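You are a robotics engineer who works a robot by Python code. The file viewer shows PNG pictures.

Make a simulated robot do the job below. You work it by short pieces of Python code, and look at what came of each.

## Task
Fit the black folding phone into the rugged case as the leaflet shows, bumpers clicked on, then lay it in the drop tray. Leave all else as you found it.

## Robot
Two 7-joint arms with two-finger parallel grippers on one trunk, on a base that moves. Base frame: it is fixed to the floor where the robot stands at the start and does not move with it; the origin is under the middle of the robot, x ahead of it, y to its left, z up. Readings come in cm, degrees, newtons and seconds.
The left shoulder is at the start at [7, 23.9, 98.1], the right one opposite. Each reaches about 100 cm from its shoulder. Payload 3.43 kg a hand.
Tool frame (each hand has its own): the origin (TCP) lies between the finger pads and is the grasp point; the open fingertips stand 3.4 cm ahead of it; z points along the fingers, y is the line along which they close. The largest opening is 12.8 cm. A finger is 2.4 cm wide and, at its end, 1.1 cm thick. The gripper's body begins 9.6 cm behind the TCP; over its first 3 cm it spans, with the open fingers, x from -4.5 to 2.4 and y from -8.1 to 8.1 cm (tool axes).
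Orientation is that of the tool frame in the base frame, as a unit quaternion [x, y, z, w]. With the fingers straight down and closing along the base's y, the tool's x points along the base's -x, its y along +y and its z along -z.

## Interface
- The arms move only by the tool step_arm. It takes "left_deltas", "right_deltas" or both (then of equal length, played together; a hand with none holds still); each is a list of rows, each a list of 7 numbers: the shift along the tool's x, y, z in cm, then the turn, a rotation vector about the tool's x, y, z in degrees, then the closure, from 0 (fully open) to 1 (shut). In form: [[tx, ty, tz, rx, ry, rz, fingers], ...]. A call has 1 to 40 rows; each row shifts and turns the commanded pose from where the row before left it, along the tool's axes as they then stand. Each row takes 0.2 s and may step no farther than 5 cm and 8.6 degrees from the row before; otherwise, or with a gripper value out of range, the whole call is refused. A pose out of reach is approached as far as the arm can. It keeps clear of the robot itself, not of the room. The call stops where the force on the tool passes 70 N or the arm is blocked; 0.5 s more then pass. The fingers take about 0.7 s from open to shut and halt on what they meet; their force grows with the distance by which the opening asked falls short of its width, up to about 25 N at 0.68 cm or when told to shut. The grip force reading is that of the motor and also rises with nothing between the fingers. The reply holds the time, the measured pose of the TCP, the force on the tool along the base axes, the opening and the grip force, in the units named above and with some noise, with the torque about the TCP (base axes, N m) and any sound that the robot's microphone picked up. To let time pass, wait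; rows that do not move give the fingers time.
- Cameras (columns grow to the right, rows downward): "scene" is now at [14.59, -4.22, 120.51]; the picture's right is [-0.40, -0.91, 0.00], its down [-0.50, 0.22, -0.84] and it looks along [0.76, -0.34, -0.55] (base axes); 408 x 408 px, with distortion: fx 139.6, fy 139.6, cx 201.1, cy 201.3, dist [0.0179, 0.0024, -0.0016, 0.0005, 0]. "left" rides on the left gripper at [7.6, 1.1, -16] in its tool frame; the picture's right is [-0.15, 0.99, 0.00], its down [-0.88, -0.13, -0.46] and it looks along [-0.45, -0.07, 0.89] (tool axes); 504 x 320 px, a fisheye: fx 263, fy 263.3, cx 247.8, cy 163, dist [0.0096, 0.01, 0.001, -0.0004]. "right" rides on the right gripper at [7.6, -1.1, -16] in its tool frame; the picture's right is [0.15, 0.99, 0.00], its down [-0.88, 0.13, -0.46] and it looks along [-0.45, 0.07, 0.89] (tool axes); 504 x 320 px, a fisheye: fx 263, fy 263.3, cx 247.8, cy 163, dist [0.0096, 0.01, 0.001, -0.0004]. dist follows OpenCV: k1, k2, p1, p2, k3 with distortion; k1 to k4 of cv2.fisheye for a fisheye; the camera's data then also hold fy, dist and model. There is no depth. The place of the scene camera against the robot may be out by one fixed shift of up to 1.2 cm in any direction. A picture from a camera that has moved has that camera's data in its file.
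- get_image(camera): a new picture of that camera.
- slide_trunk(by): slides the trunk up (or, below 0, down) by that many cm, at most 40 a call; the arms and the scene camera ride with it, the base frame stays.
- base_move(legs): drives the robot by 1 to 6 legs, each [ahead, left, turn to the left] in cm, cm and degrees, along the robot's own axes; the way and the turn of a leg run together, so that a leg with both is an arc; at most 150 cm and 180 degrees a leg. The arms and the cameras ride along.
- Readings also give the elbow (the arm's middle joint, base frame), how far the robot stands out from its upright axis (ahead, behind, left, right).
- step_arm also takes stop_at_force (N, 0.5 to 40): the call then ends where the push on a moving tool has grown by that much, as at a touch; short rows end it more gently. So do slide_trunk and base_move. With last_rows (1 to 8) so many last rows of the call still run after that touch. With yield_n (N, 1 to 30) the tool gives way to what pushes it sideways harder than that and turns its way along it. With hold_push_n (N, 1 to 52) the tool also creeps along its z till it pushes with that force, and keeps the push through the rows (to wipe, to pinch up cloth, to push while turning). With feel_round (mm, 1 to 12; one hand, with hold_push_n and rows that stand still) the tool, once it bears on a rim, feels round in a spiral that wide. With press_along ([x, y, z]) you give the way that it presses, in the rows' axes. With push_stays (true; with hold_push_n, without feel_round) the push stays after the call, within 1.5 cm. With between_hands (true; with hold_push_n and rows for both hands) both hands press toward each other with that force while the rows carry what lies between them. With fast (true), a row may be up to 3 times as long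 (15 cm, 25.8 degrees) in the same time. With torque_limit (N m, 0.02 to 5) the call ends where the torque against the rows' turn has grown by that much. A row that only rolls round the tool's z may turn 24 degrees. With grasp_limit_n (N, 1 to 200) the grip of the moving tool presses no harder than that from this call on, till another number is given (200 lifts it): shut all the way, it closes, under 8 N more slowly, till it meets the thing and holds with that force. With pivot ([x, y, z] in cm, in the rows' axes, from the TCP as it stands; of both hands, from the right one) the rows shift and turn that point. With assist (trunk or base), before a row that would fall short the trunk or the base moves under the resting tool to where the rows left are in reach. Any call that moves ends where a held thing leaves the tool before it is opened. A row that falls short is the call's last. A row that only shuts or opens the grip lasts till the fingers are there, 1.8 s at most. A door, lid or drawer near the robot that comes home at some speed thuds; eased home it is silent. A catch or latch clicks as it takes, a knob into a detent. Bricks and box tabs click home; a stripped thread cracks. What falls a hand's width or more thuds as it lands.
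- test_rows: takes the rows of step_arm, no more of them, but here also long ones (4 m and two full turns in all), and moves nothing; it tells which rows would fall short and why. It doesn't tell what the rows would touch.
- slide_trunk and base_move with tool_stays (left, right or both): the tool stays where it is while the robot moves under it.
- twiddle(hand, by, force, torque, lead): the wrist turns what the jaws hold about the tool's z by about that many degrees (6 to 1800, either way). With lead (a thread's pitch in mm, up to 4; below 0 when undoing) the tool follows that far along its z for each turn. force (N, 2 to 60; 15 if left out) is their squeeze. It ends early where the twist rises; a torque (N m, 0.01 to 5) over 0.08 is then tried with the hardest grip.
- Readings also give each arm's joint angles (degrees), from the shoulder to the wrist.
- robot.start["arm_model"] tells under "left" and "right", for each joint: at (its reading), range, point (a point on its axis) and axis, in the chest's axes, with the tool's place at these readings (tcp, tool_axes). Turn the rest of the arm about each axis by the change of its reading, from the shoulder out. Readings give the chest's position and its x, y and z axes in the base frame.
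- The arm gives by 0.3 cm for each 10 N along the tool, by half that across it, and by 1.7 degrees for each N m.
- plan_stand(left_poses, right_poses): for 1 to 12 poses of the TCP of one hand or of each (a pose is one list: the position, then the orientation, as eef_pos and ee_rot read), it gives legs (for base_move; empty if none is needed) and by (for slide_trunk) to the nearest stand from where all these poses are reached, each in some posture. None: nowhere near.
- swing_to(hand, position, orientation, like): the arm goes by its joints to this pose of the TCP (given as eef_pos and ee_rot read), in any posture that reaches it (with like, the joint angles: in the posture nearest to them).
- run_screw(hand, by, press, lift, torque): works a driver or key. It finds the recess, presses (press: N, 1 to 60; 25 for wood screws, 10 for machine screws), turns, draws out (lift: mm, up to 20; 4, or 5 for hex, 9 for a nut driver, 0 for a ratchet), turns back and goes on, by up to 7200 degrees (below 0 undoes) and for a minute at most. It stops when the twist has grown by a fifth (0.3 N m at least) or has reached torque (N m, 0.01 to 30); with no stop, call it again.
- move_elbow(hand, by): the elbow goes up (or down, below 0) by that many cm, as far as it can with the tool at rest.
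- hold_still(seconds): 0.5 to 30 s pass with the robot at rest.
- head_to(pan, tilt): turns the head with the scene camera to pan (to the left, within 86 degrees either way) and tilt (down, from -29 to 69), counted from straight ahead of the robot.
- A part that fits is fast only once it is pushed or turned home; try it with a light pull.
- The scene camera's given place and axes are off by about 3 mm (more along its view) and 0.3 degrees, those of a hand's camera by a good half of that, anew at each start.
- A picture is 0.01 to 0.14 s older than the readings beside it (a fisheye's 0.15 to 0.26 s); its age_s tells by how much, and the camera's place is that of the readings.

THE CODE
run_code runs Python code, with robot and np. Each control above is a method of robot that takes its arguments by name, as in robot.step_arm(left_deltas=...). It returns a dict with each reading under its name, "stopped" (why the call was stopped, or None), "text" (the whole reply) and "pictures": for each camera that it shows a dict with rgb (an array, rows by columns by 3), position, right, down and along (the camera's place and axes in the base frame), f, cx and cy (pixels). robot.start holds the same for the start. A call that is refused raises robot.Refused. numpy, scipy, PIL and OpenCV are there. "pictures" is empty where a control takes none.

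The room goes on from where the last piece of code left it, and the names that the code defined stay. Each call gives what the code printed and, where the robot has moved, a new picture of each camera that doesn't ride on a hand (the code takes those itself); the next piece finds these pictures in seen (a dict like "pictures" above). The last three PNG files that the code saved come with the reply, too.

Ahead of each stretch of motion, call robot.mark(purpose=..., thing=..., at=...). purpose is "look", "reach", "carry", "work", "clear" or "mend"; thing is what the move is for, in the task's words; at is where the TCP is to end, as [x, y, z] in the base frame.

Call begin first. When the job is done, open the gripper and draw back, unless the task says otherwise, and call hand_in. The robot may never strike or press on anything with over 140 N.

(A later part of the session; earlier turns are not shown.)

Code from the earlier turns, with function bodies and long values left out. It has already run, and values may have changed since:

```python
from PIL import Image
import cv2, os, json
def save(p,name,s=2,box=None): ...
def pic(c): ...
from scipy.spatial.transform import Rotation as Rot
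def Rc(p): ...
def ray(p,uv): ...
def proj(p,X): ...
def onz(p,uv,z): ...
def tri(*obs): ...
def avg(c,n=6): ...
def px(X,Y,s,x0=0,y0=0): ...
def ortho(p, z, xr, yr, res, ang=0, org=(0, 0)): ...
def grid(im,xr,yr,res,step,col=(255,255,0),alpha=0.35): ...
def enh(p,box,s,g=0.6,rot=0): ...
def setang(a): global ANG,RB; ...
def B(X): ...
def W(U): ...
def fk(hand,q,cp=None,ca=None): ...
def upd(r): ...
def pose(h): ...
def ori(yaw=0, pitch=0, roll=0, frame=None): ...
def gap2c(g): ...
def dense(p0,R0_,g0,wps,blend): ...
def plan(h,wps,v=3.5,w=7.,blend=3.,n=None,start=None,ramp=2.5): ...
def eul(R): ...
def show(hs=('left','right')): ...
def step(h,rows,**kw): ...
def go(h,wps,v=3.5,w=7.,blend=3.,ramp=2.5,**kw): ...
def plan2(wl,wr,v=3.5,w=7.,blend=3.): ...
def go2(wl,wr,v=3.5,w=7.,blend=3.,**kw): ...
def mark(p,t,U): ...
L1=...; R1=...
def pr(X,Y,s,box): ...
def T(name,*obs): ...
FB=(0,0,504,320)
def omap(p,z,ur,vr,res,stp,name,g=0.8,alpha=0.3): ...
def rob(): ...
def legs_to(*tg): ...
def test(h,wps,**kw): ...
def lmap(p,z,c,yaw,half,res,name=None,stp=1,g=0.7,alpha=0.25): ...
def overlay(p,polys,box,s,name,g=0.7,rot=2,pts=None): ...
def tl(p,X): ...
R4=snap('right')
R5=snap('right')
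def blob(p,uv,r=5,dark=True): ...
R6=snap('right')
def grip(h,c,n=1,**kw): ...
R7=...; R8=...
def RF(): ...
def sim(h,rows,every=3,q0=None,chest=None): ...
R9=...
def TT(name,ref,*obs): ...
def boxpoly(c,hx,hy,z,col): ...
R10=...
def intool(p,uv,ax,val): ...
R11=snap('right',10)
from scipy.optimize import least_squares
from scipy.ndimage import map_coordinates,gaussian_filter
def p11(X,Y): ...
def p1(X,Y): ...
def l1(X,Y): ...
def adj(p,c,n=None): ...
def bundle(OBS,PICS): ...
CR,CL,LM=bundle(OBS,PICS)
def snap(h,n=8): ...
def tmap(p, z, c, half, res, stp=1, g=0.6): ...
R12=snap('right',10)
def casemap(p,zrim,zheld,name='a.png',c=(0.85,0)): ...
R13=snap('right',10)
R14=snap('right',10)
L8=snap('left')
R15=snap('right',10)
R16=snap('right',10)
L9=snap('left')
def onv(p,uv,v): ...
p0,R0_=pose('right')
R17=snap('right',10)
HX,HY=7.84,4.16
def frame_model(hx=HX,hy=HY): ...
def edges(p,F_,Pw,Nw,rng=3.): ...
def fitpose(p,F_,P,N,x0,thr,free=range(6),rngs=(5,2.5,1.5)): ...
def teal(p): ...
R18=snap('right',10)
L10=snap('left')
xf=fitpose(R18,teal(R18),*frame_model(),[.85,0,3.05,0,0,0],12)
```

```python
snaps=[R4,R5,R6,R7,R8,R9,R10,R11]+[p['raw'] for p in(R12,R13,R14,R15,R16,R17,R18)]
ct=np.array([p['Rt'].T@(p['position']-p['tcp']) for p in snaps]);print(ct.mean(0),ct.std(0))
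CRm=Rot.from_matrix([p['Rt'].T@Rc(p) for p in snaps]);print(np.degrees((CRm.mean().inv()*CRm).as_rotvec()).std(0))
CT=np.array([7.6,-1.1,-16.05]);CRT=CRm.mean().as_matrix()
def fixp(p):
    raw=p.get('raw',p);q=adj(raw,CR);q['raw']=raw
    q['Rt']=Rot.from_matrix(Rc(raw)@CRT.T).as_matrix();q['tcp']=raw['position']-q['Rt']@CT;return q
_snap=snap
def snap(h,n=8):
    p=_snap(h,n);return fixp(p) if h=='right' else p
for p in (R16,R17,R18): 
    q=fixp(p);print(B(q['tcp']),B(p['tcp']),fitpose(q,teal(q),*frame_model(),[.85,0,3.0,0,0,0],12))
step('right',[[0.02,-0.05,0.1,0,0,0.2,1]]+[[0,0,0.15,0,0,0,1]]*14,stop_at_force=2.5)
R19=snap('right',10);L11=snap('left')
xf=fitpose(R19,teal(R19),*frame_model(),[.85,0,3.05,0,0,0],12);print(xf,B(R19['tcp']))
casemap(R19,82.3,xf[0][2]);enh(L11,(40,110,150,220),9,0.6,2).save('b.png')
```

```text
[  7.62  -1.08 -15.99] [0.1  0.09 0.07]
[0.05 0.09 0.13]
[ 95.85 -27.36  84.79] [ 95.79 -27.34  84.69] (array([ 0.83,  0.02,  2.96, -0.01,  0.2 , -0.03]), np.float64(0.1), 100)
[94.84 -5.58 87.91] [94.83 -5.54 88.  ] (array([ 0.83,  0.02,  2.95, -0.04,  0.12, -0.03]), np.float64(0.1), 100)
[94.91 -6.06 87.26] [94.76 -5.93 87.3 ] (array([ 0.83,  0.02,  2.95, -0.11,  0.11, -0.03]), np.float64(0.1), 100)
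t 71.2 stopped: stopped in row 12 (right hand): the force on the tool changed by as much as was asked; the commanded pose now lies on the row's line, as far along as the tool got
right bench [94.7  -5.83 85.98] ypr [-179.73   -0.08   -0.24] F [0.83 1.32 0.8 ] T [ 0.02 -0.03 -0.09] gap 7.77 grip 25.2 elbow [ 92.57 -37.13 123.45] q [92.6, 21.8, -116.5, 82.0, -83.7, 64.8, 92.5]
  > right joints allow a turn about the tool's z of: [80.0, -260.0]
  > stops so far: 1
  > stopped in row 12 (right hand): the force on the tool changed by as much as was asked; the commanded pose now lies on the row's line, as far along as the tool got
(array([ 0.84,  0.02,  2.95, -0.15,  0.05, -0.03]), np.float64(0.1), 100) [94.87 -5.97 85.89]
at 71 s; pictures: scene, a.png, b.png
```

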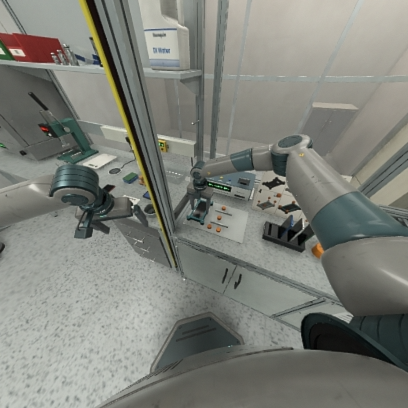

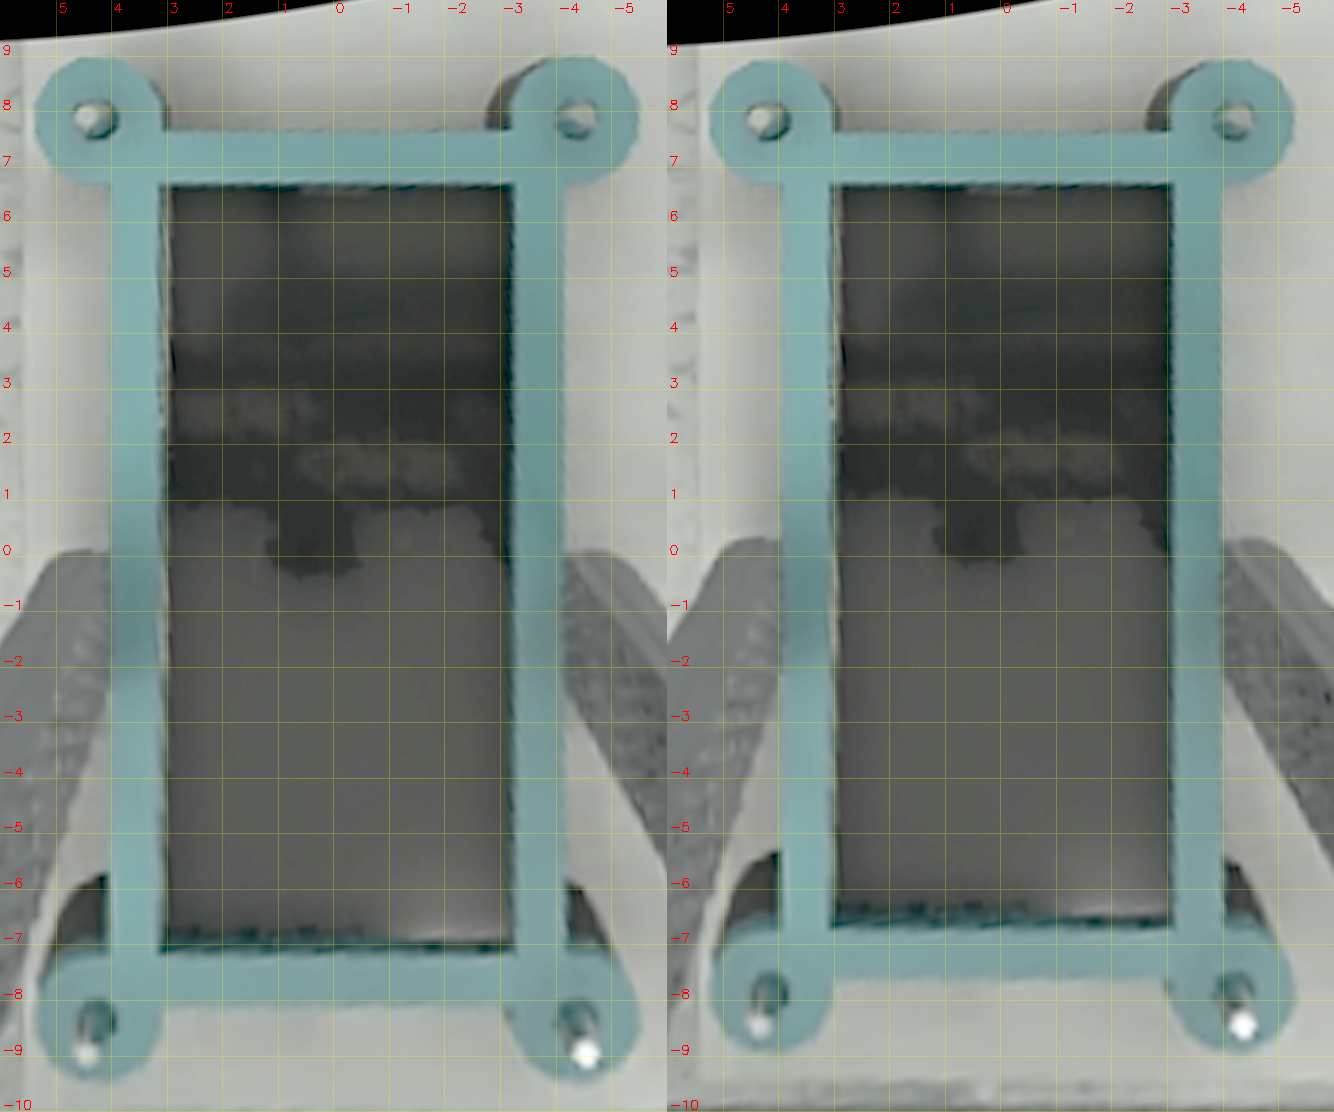

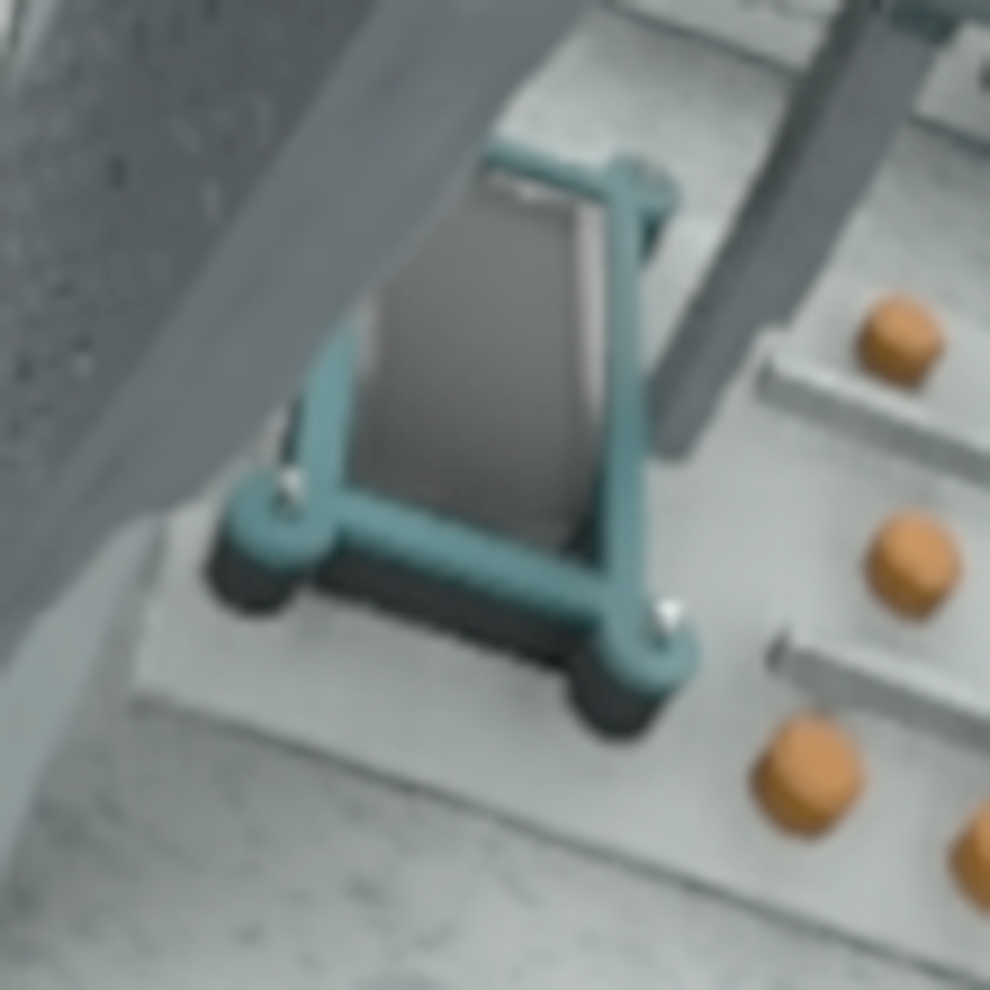

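```python
mark('clear','frame of the rugged case',[94.9,-5.9,89.5])
grip('right',gap2c(9.0))
R20=snap('right',10)
xf=fitpose(R20,teal(R20),*frame_model(),[.85,0,3.05,0,0,0],12);print(xf,B(R20['tcp']))
def frame_pins(p,x):
    R=Rot.from_rotvec(np.radians(x[3:6])).as_matrix();return B(tl(p,np.array([[a*HX,b*HY,0] for a in(1,-1) for b in(1,-1)])@R.T+x[:3]))
print(frame_pins(R20,xf[0]))
from scipy.spatial import ConvexHull
def orange(p):
    a=p['rgb'].astype(float);return (a[...,0]-a[...,2])/(a[...,0]+a[...,2]+25)
def ocontour(p,Xw,rad=2.2,thr=0.27):
    c=proj(p,Xw);r=int(rad*263/np.linalg.norm(Xw-p['position']))+2;s=6
    xs=c[0]+np.arange(-r*s,r*s+1)/s;ys=c[1]+np.arange(-r*s,r*s+1)/s;X,Y=np.meshgrid(xs,ys)
    m=(map_coordinates(orange(p),[Y,X],order=3,mode='nearest')>thr).astype(np.uint8)
    cs,_=cv2.findContours(m,cv2.RETR_EXTERNAL,cv2.CHAIN_APPROX_NONE);k=max(cs,key=cv2.contourArea)[::4,0]
    return np.c_[xs[k[:,0]],ys[k[:,1]]]
aa=np.linspace(0,2*np.pi,48,endpoint=False)
def bpts(r,h,c=0.2): return np.concatenate([np.c_[rr*np.cos(aa),rr*np.sin(aa),np.full(48,z)] for rr,z in[(r,0),(r,h-c),(r-c,h)]])
def hulldist(uv,pts):
    eq=ConvexHull(uv).equations;return (pts@eq[:,:2].T+eq[:,2]).max(1)
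Rq={k:(fixp(v) if 'tcp' in v else adj(v,CR)) for k,v in dict(R1=R1,R10=R10,R14=R14,R16=R16).items()};Rq['L1']=adj(L1,CL);Rq['L8']=L8
BP={}
for n,U,ks in[('b4',(103.3,-18.1),['R1','R14','R16','L1','L8']),('b3',(95.1,-17.7),['R1','R10','L1','L8']),('b2',(87.3,-19.6),['R1','L1','L8']),('b1',(87.5,-14.5),['R1','L1','L8'])]:
    cs={k:ocontour(Rq[k],W([*U,81.1])) for k in ks}
    f=lambda x:np.concatenate([hulldist(proj(Rq[k],W(bpts(x[2],x[3])+[x[0],x[1],80.45])),cs[k]) for k in ks])
    so=least_squares(f,[*U,1.05,1.4],loss='soft_l1',f_scale=0.5);print(n,so.x,np.median(np.abs(so.fun)).round(2));BP[n]=so.x[:2]
    for k in ks:
        so=least_squares(lambda x:hulldist(proj(Rq[k],W(bpts(x[2],x[3])+[x[0],x[1],80.45])),cs[k]),[*U,1.05,1.4],loss='soft_l1',f_scale=0.5);print('   ',k,so.x)
enh(R20,FB,2.5,0.6,0).save('a.png')
```

```text
t 71.8 stopped: None
right bench [94.71 -5.88 85.97] ypr [-179.73    0.02   -0.11] F [ 0.16  0.16 -0.3 ] T [-0.01  0.03  0.03] gap 9.01 grip 0.1 elbow [ 92.57 -37.13 123.45] q [92.6, 21.8, -116.5, 81.9, -83.7, 64.9, 92.4]
  > left_mean force: [0.1, 0.21, -0.15]
  > right_mean force: [0.12, 0.56, 0.03]
  > right joints allow a turn about the tool's z of: [80.0, -260.0]
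  > stops so far: 1
(array([ 0.85, -0.03,  2.93, -0.12,  0.12, -0.03]), np.float64(0.1), 100) [94.88 -6.02 85.89]
[[103.59 -10.09  82.98]
 [103.54  -1.77  82.97]
 [ 87.91 -10.18  82.94]
 [ 87.86  -1.86  82.93]]
b4 [103.14 -18.02   1.12   1.52] 0.93
    R1 [103.52 -17.88   1.05   1.33]
    R14 [103.1  -18.19   1.14   1.35]
    R16 [103.15 -17.84   1.15   1.35]
    L1 [103.54 -17.98   1.01   1.18]
    L8 [103.68 -18.34   0.94   1.19]
b3 [ 94.96 -17.72   1.08   1.51] 0.48
    R1 [ 95.25 -17.44   1.08   1.31]
    R10 [ 94.91 -17.76   1.13   1.34]
    L1 [ 95.21 -17.62   1.04   1.21]
    L8 [ 95.35 -17.92   0.97   1.23]
b2 [ 87.25 -19.61   1.01   1.61] 0.36
    R1 [ 87.38 -19.34   1.13   1.29]
    L1 [ 87.39 -19.62   1.07   1.17]
    L8 [ 87.5  -19.89   1.04   1.29]
b1 [ 87.42 -14.53   1.     1.64] 0.32
    R1 [ 87.54 -14.27   1.1    1.38]
    L1 [ 87.55 -14.49   1.07   1.22]
    L8 [ 87.71 -14.81   1.02   1.27]
at 72 s; pictures: scene, a.png
```

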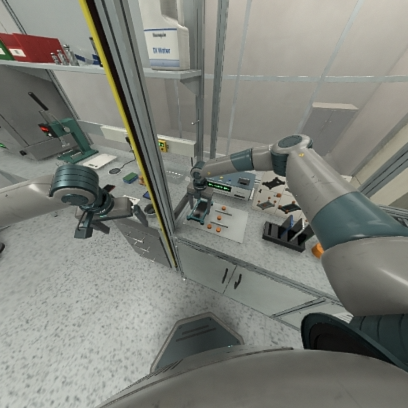

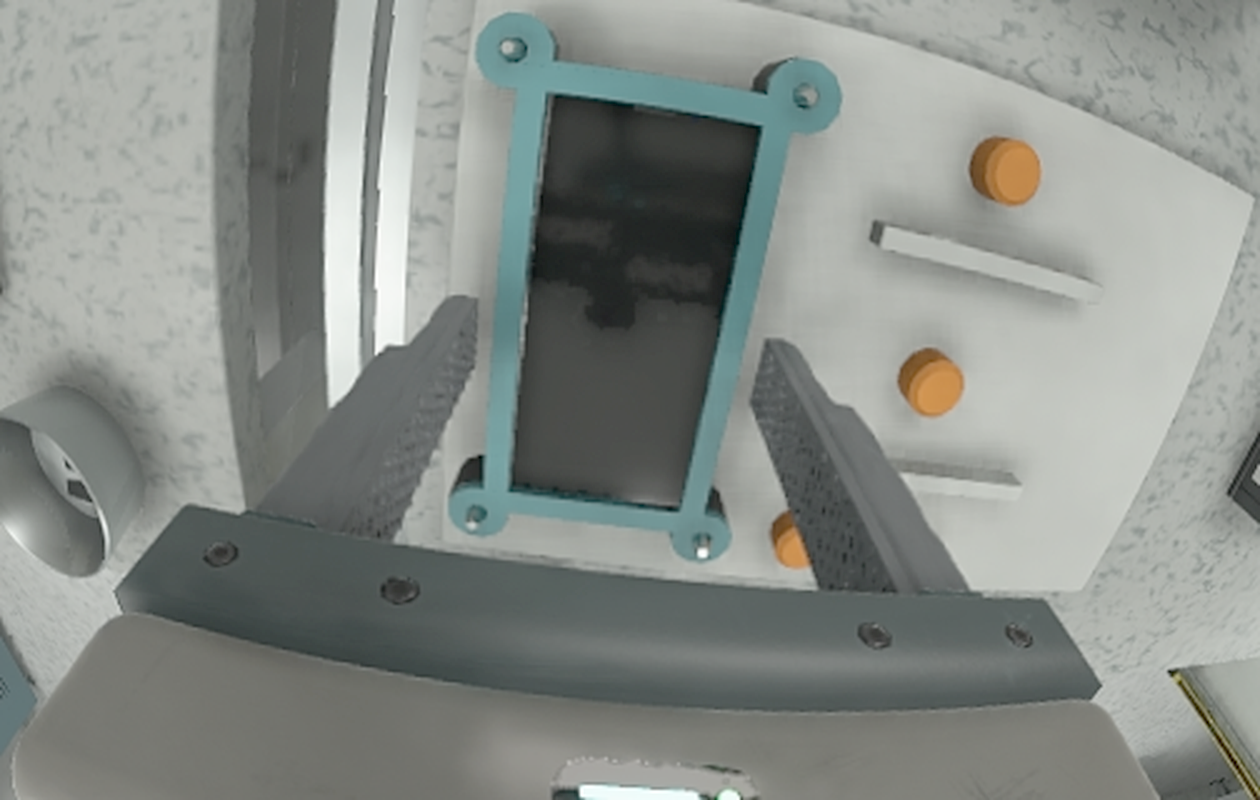

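```python
def gray(p): return p['rgb'].astype(float).mean(2)
q13=fixp(R13);xc=fitpose(q13,-gray(q13),*frame_model(),[.75,0.05,2.8,0,0,0],25);print('rim R13',xc,B(q13['tcp']))
print(frame_pins(q13,xc[0]))
def circ(c,r,z): return np.c_[c[0]+r*np.cos(np.r_[aa,0]),c[1]+r*np.sin(np.r_[aa,0]),np.full(49,z)]
def objw(p,x,P): return tl(p,P@Rot.from_rotvec(np.radians(x[3:6])).as_matrix().T+x[:3])
def basedepth(p,x,d0):
    P=[];N=[]
    for t in(1,-1):
        for a in np.radians(np.arange(10,56,5)):
            n=np.array([np.cos(a),t*np.sin(a),0]);P.append(np.array([-HX,t*HY,0])+1.1*n);N.append(n)
    P=np.array(P);N=np.array(N);out=[]
    for m in(slice(0,10),slice(10,20)):
        d=d0
        for rng in(4,2):
            e,n,g=edges(p,-gray(p),objw(p,x,P[m]+[0,0,d]),N[m]@p['Rt'].T,rng)
            d=least_squares(lambda z:((proj(p,objw(p,x,P[m]+[0,0,z[0]]))-e)*n).sum(1),[d],loss='soft_l1',f_scale=.3).x[0]
        out.append(d)
    return np.array(out)
print('case height',basedepth(q13,xc[0],1.9),'with frame',basedepth(R20,xf[0],2.3))
q16=fixp(R16);x16=fitpose(q16,teal(q16),*frame_model(),[.85,0,3.0,0,0,0],12)[0]
xs=np.arange(-8.2,-5.8,0.05);prof=np.mean([map_coordinates(gray(q16),proj(q16,objw(q16,x16,np.c_[xs,np.full_like(xs,y),0*xs]))[:,::-1].T,order=3) for y in np.arange(-2,2,0.1)],0)
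print(list(zip(xs.round(2).tolist(),prof.round().tolist())))
enh(R14,(10,10,130,200),6,0.5,1).save('a.png')
```

```text
rim R13 (array([ 0.69,  0.06,  2.51, -0.19,  0.17, -0.37]), np.float64(0.19), 92) [95.05 -5.7  84.99]
[[103.6   -9.89  82.5 ]
 [103.57  -1.57  82.51]
 [ 87.92  -9.94  82.44]
 [ 87.89  -1.62  82.45]]
case height [1.78 1.78] with frame [2.28 2.35]
[(-8.2, 126.0), (-8.15, 125.0), (-8.1, 125.0), (-8.05, 125.0), (-8.0, 125.0), (-7.95, 125.0), (-7.9, 125.0), (-7.85, 126.0), (-7.8, 126.0), (-7.75, 124.0), (-7.7, 117.0), (-7.65, 103.0), (-7.6, 89.0), (-7.55, 79.0), (-7.5, 75.0), (-7.45, 76.0), (-7.4, 77.0), (-7.35, 77.0), (-7.3, 78.0), (-7.25, 78.0), (-7.2, 77.0), (-7.15, 77.0), (-7.1, 77.0), (-7.05, 77.0), (-7.0, 78.0), (-6.95, 78.0), (-6.9, 79.0), (-6.85, 78.0), (-6.8, 74.0), (-6.75, 66.0), (-6.7, 56.0), (-6.65, 47.0), (-6.6, 43.0), (-6.55, 46.0), (-6.5, 55.0), (-6.45, 68.0), (-6.4, 79.0), (-6.35, 85.0), (-6.3, 87.0), (-6.25, 88.0), (-6.2, 88.0), (-6.15, 89.0), (-6.1, 90.0), (-6.05, 91.0), (-6.0, 92.0), (-5.95, 94.0), (-5.9, 96.0), (-5.85, 98.0)]
at 72 s; pictures: a.png
```

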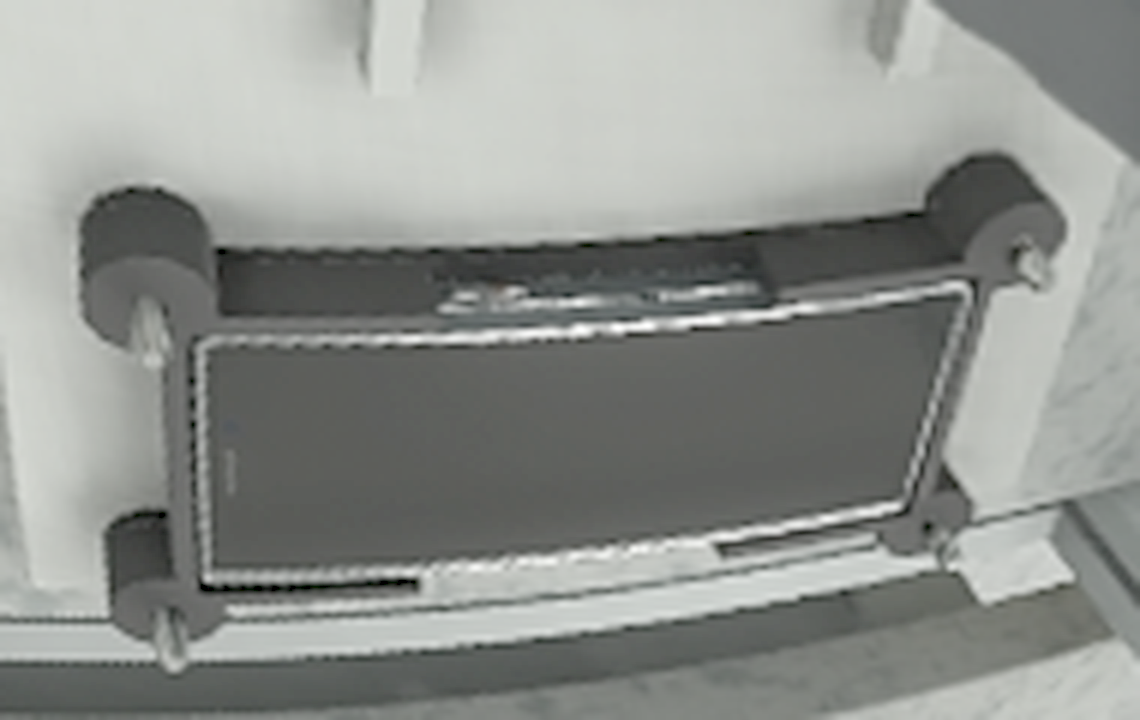

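```python
BR,BH=1.12,1.38
def fitbumper(p,c0,zfix=None,axis=None,occl=None,name=None,thr=0.27,rad=2.2):
    # centre of the bumper's underside in tool axes; upright in the room unless axis (tool axes) is given
    up=p['Rt'].T@[0,0,1.] if axis is None else np.array(axis,float)
    A=Rot.align_vectors([up],[[0,0,1.]])[0].as_matrix();Pb=bpts(BR,BH)@A.T;c0=np.array(c0,float)
    cs=ocontour(p,tl(p,c0+up*0.7),rad,thr)
    if occl is not None: cs=cs[occl(cs)]
    def cen(x): return c0+A[:,0]*x[0]+A[:,1]*x[1]+(up*x[2] if zfix is None else 0)
    f=lambda x:hulldist(proj(p,tl(p,Pb+cen(x))),cs)
    so=least_squares(f,[0,0,0.],loss='soft_l1',f_scale=0.5);so=least_squares(f,so.x,loss='cauchy',f_scale=0.3)
    c=cen(so.x)
    if name:
        u=proj(p,tl(p,c+up*0.7)).round().astype(int);box=(int(u[0])-55,max(0,int(u[1])-60),int(u[0])+55,int(u[1])+35)
        overlay(p,[(tl(p,circ((0,0),r_,z)@A.T+c),col) for r_,z,col in[(BR,0,(0,0,255)),(BR-0.2,BH,(0,255,0))]],box,9,name,0.6,0)
    return c,np.median(np.abs(so.fun)).round(2)
ZM=80.6
mark('reach','bumper',[103.15,-18.0,84.2])
p0,R0_=pose('right');Rv=ori(-180)
go('right',[(p0+[0,0,2.8],Rv),(W([103.15,-18.0,88.6]),Rv,gap2c(4)),(W([103.15,-18.0,86.0]),Rv)],v=2.6,blend=[1.4,1.3],ramp=2)
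R21=snap('right');print(B(R21['tcp']))
cb=fitbumper(R21,[0,0,R21['tcp'][2]-ZM],True,name='b.png');print(cb,fitbumper(R21,cb[0]))
enh(R21,FB,2.5,0.55,0).save('a.png')
```

```text
t 74.1 stopped: None
right bench [103.32 -18.01  85.85] ypr [179.68  -0.02   0.11] F [-0.07 -0.44  0.  ] T [0.01 0.01 0.  ] gap 3.99 grip 0.0 elbow [ 94.03 -47.67 124.11] q [94.2, 36.3, -118.5, 84.2, -83.7, 64.5, 80.5]
  > right joints allow a turn about the tool's z of: [90.0, -250.0]
  > stops so far: 1
[103.24 -18.07  85.97]
(array([-0.14, -0.08,  5.37]), np.float64(0.12)) (array([-0.19, -0.07,  5.5 ]), np.float64(0.1))
at 74 s; pictures: scene, b.png, a.png
```

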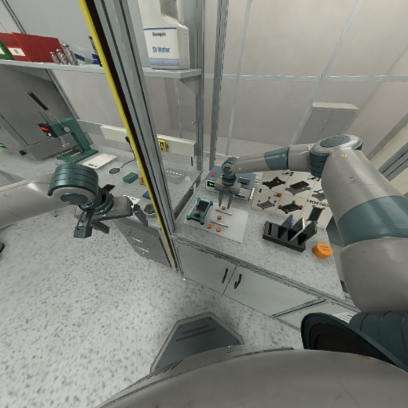

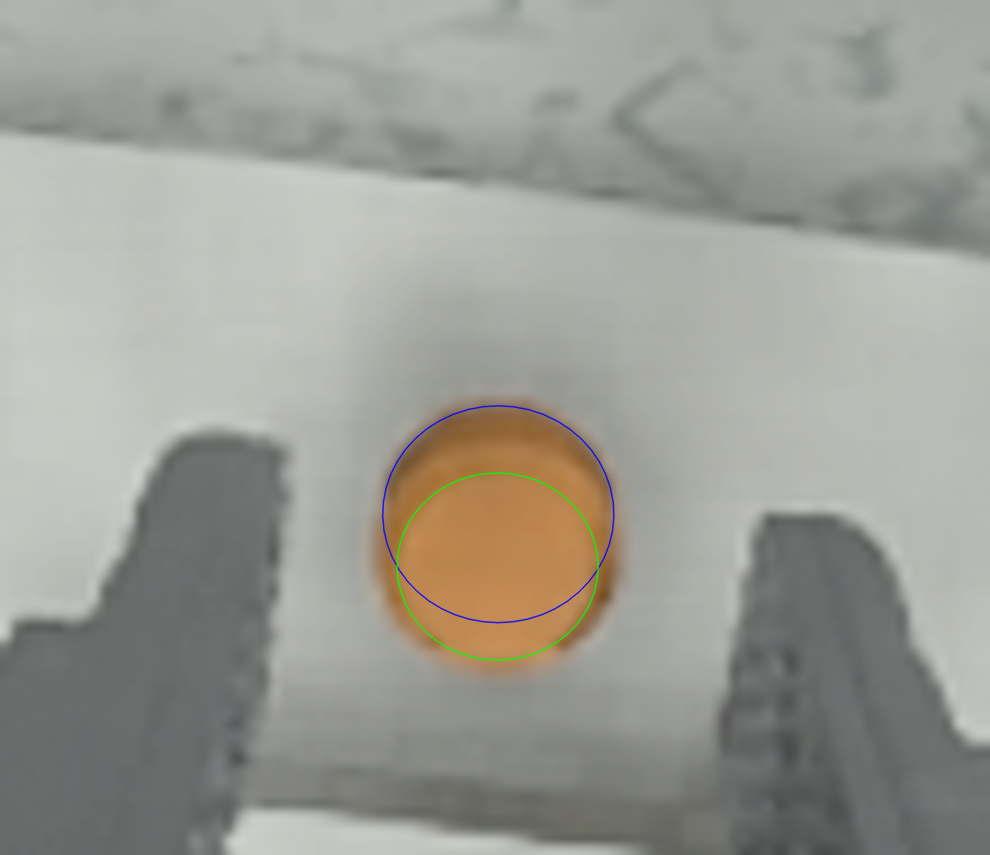

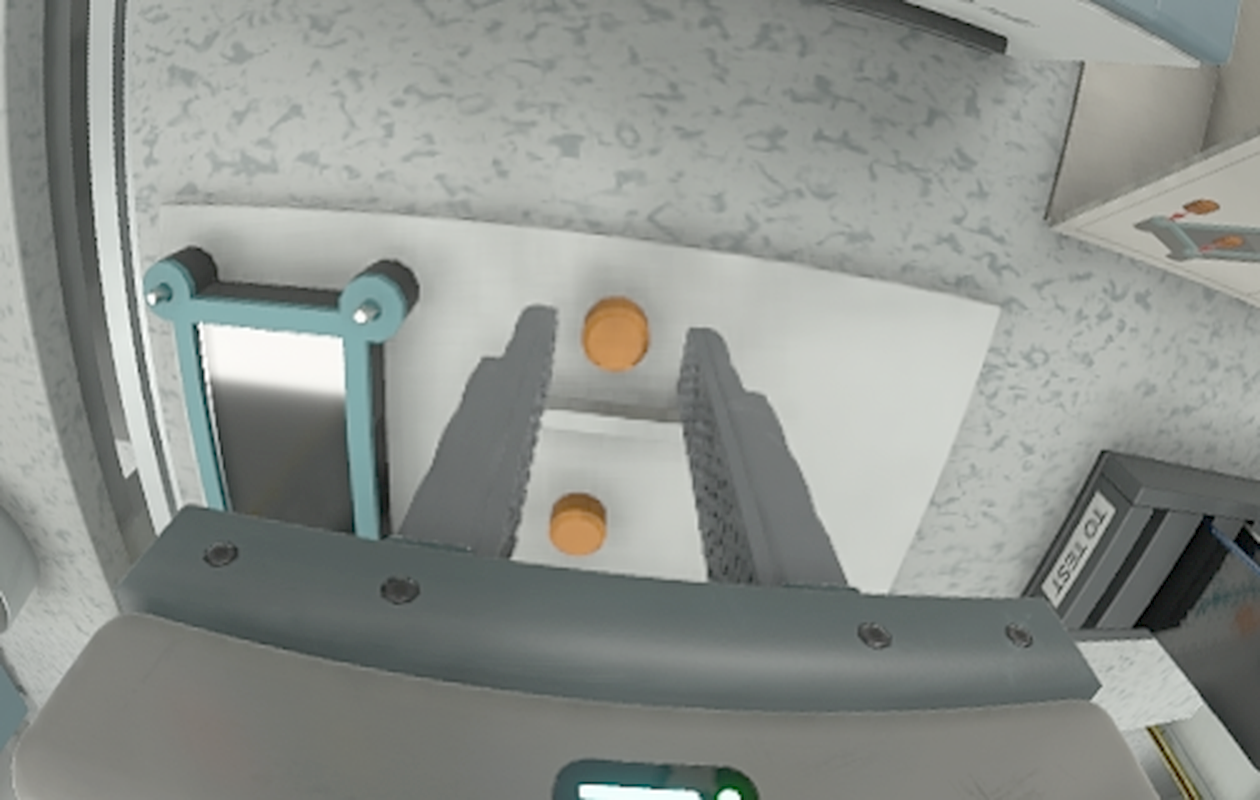

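```python
g=gap2c(4)
step('right',[[-0.03,-0.03,0.4,0,0,0,g],[-0.03,-0.03,0.6,0,0,0,g],[-0.02,-0.02,0.5,0,0,0,gap2c(3.7)],[0,0,0.3,0,0,0,gap2c(3.3)],[0,0,0,0,0,0,gap2c(3)],[0,0,0,0,0,0,1]])
R22=snap('right');print(B(R22['tcp']))
cb=fitbumper(R22,[0,0,R22['tcp'][2]-ZM],True,name='b.png');print(cb,fitbumper(R22,cb[0]))
def frame_in(p,prior):
    # prior: 4 hole centres in the bench frame (fr, fl, nr, nl) -> pose in tool axes
    Wp=W(prior);c=Wp.mean(0);ex=Wp[0]+Wp[1]-Wp[2]-Wp[3];ex[2]=0;ex/=np.linalg.norm(ex);ez=np.array([0,0,-1.])
    M=np.stack([ex,np.cross(ez,ex),ez],1)
    return np.r_[p['Rt'].T@(c-p['tcp']),np.degrees(Rot.from_matrix(p['Rt'].T@M).as_rotvec())]
def frame_model_full():
    P=[];N=[]
    for s in(1,-1):
        for x in np.arange(-6.3,6.4,0.3):
            P.append([x,s*(HY-0.2),0]);N.append([0,s,0]);P.append([x,s*(HY-1.07),0]);N.append([0,-s,0])
        for y in np.arange(-2.7,2.8,0.3):
            P.append([s*(HX-0.2),y,0]);N.append([s,0,0]);P.append([s*(HX-1.09),y,0]);N.append([-s,0,0])
        for t in(1,-1):
            for a in np.radians(np.arange(-80,171,8)):
                n=np.array([s*np.cos(a),t*np.sin(a),0]);P.append(np.array([s*HX,t*HY,0])+1.1*n);N.append(n)
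    return np.array(P,float),np.array(N,float)
def fitframe(p,prior,free=(0,1,2,5),name=None,rngs=(6,3,1.5)):
    x=frame_in(p,prior);P,N=frame_model_full();R=Rot.from_rotvec(np.radians(x[3:6])).as_matrix()
    cam=R.T@(p['Rt'].T@(p['position']-p['tcp'])-x[:3]);P[((cam-P)*N).sum(1)>0,2]=0.4
    F_=teal(p);O=orange(p);c0=x[:3];P=P@R.T;N=N@R.T
    d=np.r_[c0,0,0,0]
    gap=p['gap']
    def hidden(Pt):
        hid=np.zeros(len(Pt),bool)
        for s in np.linspace(0.02,1,120):
            X=CT+(Pt-CT)*s;ay=np.abs(X[:,1])-gap/2
            hid|=(np.abs(X[:,0])<1.45)&(ay>-0.2)&(ay<1.35)&(X[:,2]<3.5)&(X[:,2]>-10)
            hid|=(np.abs(X[:,0])<1.7)&(ay>-0.2)&(ay<2.0)&(X[:,2]<0.3)&(X[:,2]>-10)
            hid|=(X[:,0]<2.2)&(np.abs(X[:,1])<6.9)&(X[:,2]<-9.5)
        return hid
    for rng in rngs:
        Pt=P@Rot.from_rotvec(np.radians(d[3:6])).as_matrix().T+d[:3];uv=proj(p,tl(p,Pt))
        om=cv2.dilate((O>0.2).astype(np.uint8),np.ones((7,7)))
        ok=(uv[:,0]>4)&(uv[:,0]<499)&(uv[:,1]>4)&(uv[:,1]<315)&~hidden(Pt)
        ok&=map_coordinates(om,[uv[:,1],uv[:,0]],order=0,mode='nearest')==0
        d,err,n=fitpose(p,F_,P[ok],N[ok],d,12,free,(rng,))
    x=np.r_[d[:3],np.degrees((Rot.from_rotvec(np.radians(d[3:6]))*Rot.from_matrix(R)).as_rotvec())]
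    if name:
        s=2.5;im=np.array(enh(p,FB,s,0.55,0));uv=proj(p,tl(p,P[ok]@Rot.from_rotvec(np.radians(d[3:6])).as_matrix().T+d[:3]))
        for u in uv: cv2.circle(im,tuple(np.round(((u+.5)*s-.5)*16).astype(int).tolist()),16,(255,0,0),-1,cv2.LINE_AA,4)
        Image.fromarray(im).save(name)
    return frame_pins(p,x),err,n
PINS=frame_pins(R20,xf[0])
for p in(R20,R21,R22): print(fitframe(p,PINS,name='a.png'))
```

```text
t 76.0 stopped: None
right bench [103.21 -18.12  84.21] ypr [179.68   0.08   0.24] F [-0.1  -0.03  0.2 ] T [ 0.01 -0.01 -0.01] gap 2.2 grip 25.4 elbow [ 94.31 -47.31 123.37] q [92.4, 35.7, -118.6, 82.8, -84.3, 63.5, 80.2]
  > left_mean force: [0.27, 0.08, -0.51]
  > right_mean force: [0.3, -0.04, 0.01]
  > right joints allow a turn about the tool's z of: [90.0, -250.0]
  > stops so far: 1
[103.3  -17.94  84.16]
(array([-0.24,  0.05,  3.56]), np.float64(0.17)) (array([-0.19,  0.04,  3.45]), np.float64(0.12))
(array([[103.58, -10.1 ,  82.99],
       [103.54,  -1.78,  82.99],
       [ 87.9 , -10.18,  82.99],
       [ 87.86,  -1.86,  82.99]]), np.float64(0.2), 376)
(array([[103.45,  -9.85,  82.66],
       [103.42,  -1.53,  82.66],
       [ 87.77,  -9.92,  82.66],
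       [ 87.74,  -1.6 ,  82.66]]), np.float64(0.3), 196)
(array([[103.5 ,  -9.84,  82.93],
       [103.46,  -1.52,  82.93],
       [ 87.82,  -9.92,  82.93],
       [ 87.78,  -1.6 ,  82.93]]), np.float64(0.3), 176)
at 76 s; pictures: scene, b.png, a.png
```

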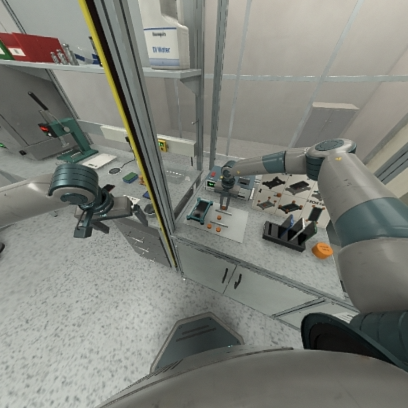

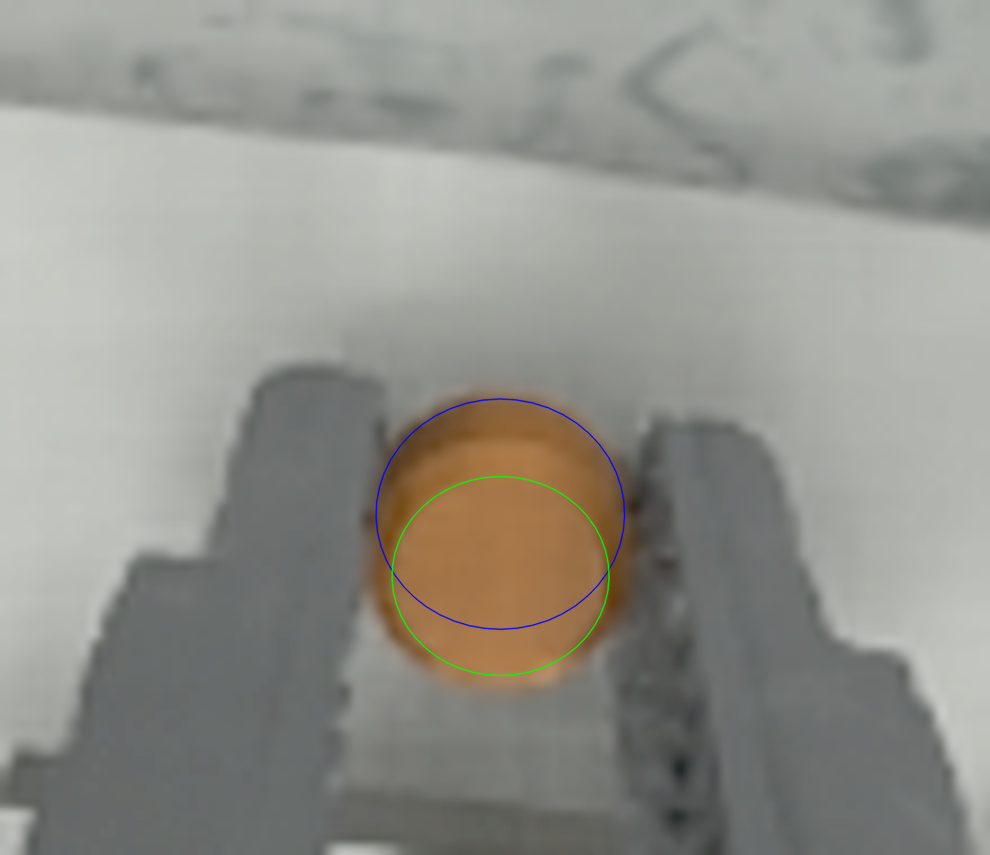

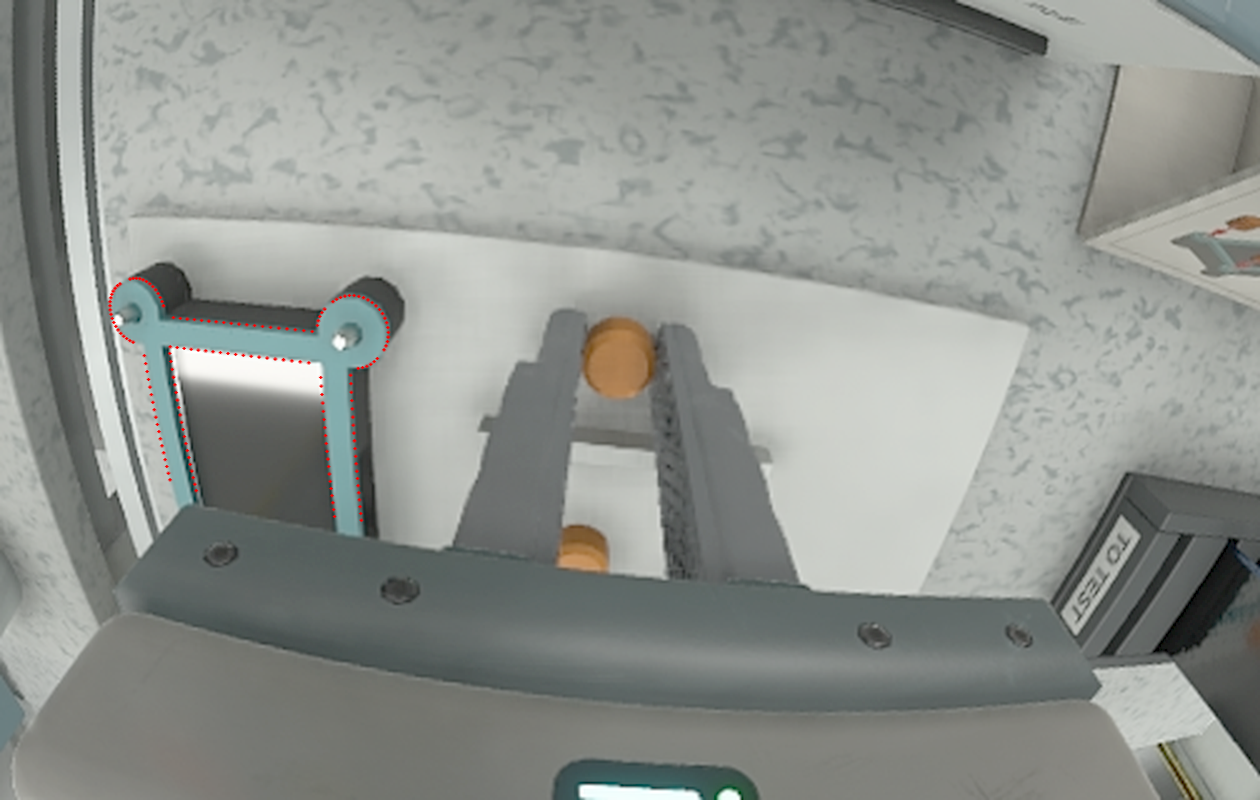

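```python
def best(p): 
    a,R=pose('right');return (a+p['tcp'])/2,Rot.from_matrix([R,p['Rt']]).mean().as_matrix()
def gob(p,wps,v=2.6,w=7.,blend=2.,ramp=2,**kw): return step('right',plan('right',wps,v,w,blend,start=best(p),ramp=ramp),**kw)
PINS=(PINS+fitframe(R22,PINS)[0])/2
HB=np.array([-0.22,0.04,3.52])
tg=W(PINS[0])-Rv@HB
mark('carry','bumper',B(tg))
p0=best(R22)[0]
gob(R22,[(p0+[0,0,4.9],Rv),(tg+[0,0,2.7],Rv),(tg+[0,0,1.6],Rv)],v=2,blend=[2,0.6])
def align(p,i,HB,name='a.png'):
    pins,err,n=fitframe(p,PINS,name=name);cb=fitbumper(p,HB,True,name='b.png')
    d=pins[i]-B(tl(p,cb[0]));print('pin',pins[i],err,n,'bumper',cb,'pin-bumper (bench)',d);return d,pins
R23=snap('right',10);d,pins=align(R23,0,HB)
L12=snap('left');enh(L12,(40,110,150,220),9,0.6,2).save('c.png')
```

```text
t 78.3 stopped: None
right bench [103.66  -9.7   88.09] ypr [-179.73   -0.06   -0.36] F [-0.12  0.38 -0.9 ] T [-0.02 -0.02  0.01] gap 2.2 grip 25.3 elbow [ 93.47 -40.2  123.45] q [92.9, 26.4, -114.5, 72.1, -80.0, 68.4, 77.5]
  > right joints allow a turn about the tool's z of: [100.0, -250.0]
  > stops so far: 1
pin [103.48  -9.84  82.77] 0.3 146 bumper (array([-0.2 ,  0.04,  3.52]), np.float64(0.17)) pin-bumper (bench) [-0.03 -0.13 -1.7 ]
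at 78 s; pictures: scene, a.png, b.png, c.png
```

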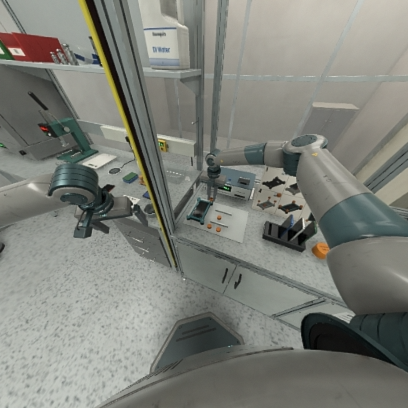

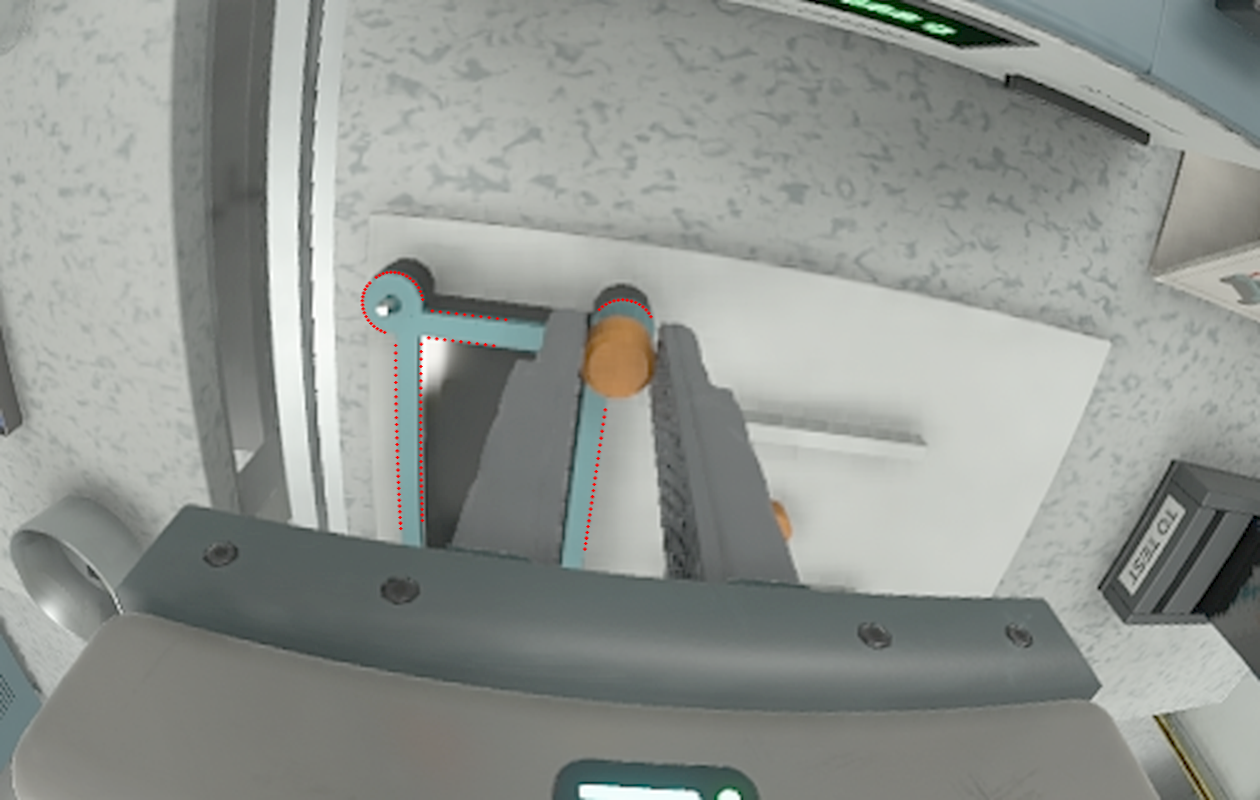

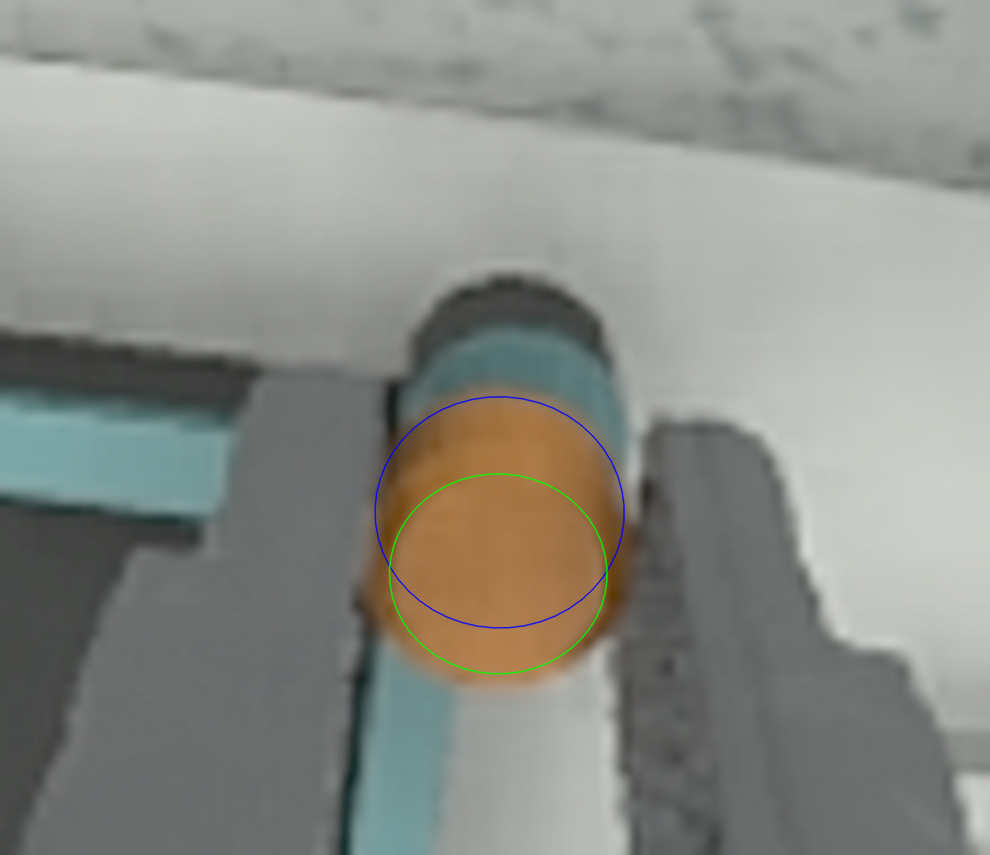

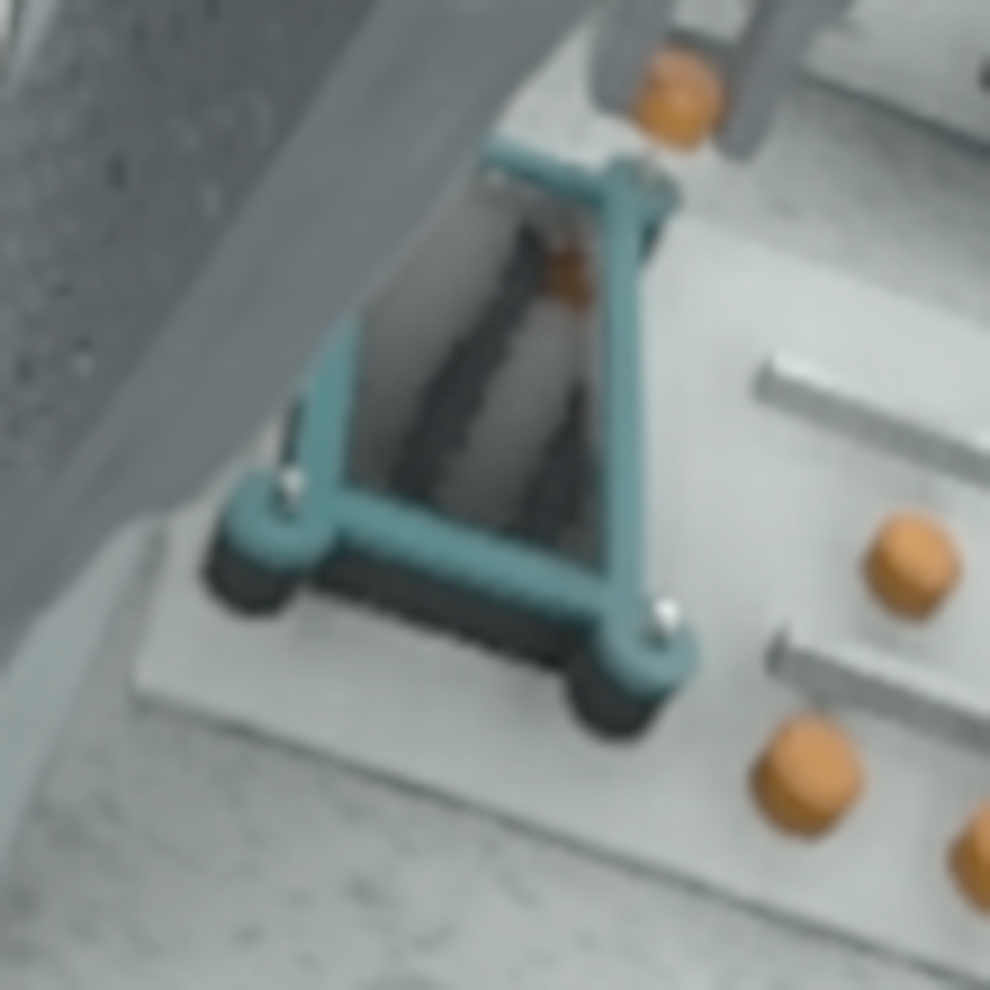

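```python
def teal(p):
    a=p['rgb'].astype(float);m=(a[...,1]+a[...,2])/2;return 100*np.clip(m-a[...,0],0,None)/(m+15)
for p in(R20,R22,R23): print(fitframe(p,PINS))
def earover(p,pins,name,box,s):
    pol=[]
    for q in pins:
        pol+=[(W(circ(q,1.1,q[2])),(255,0,0)),(W(circ(q,1.1,q[2]-2.25)),(255,255,0)),(W(circ(q,0.28,q[2]+0.7)),(0,0,255))]
    overlay(p,pol,box,s,name,0.55,0)
d,pins=align(R23,0,HB,None)
earover(R23,pins[:2],'a.png',(135,90,285,170),9)
```

```text
(array([[103.59, -10.09,  82.91],
       [103.55,  -1.77,  82.91],
       [ 87.91, -10.17,  82.91],
       [ 87.87,  -1.85,  82.91]]), np.float64(0.3), 376)
(array([[103.66, -10.  ,  83.1 ],
       [103.61,  -1.68,  83.1 ],
       [ 87.98, -10.1 ,  83.1 ],
       [ 87.93,  -1.78,  83.1 ]]), np.float64(0.42), 169)
(array([[103.58,  -9.86,  82.75],
       [103.52,  -1.54,  82.75],
       [ 87.9 ,  -9.97,  82.75],
       [ 87.84,  -1.65,  82.75]]), np.float64(0.19), 147)
pin [103.58  -9.86  82.75] 0.19 147 bumper (array([-0.2 ,  0.04,  3.52]), np.float64(0.17)) pin-bumper (bench) [ 0.07 -0.14 -1.72]
at 78 s; pictures: b.png, a.png
```

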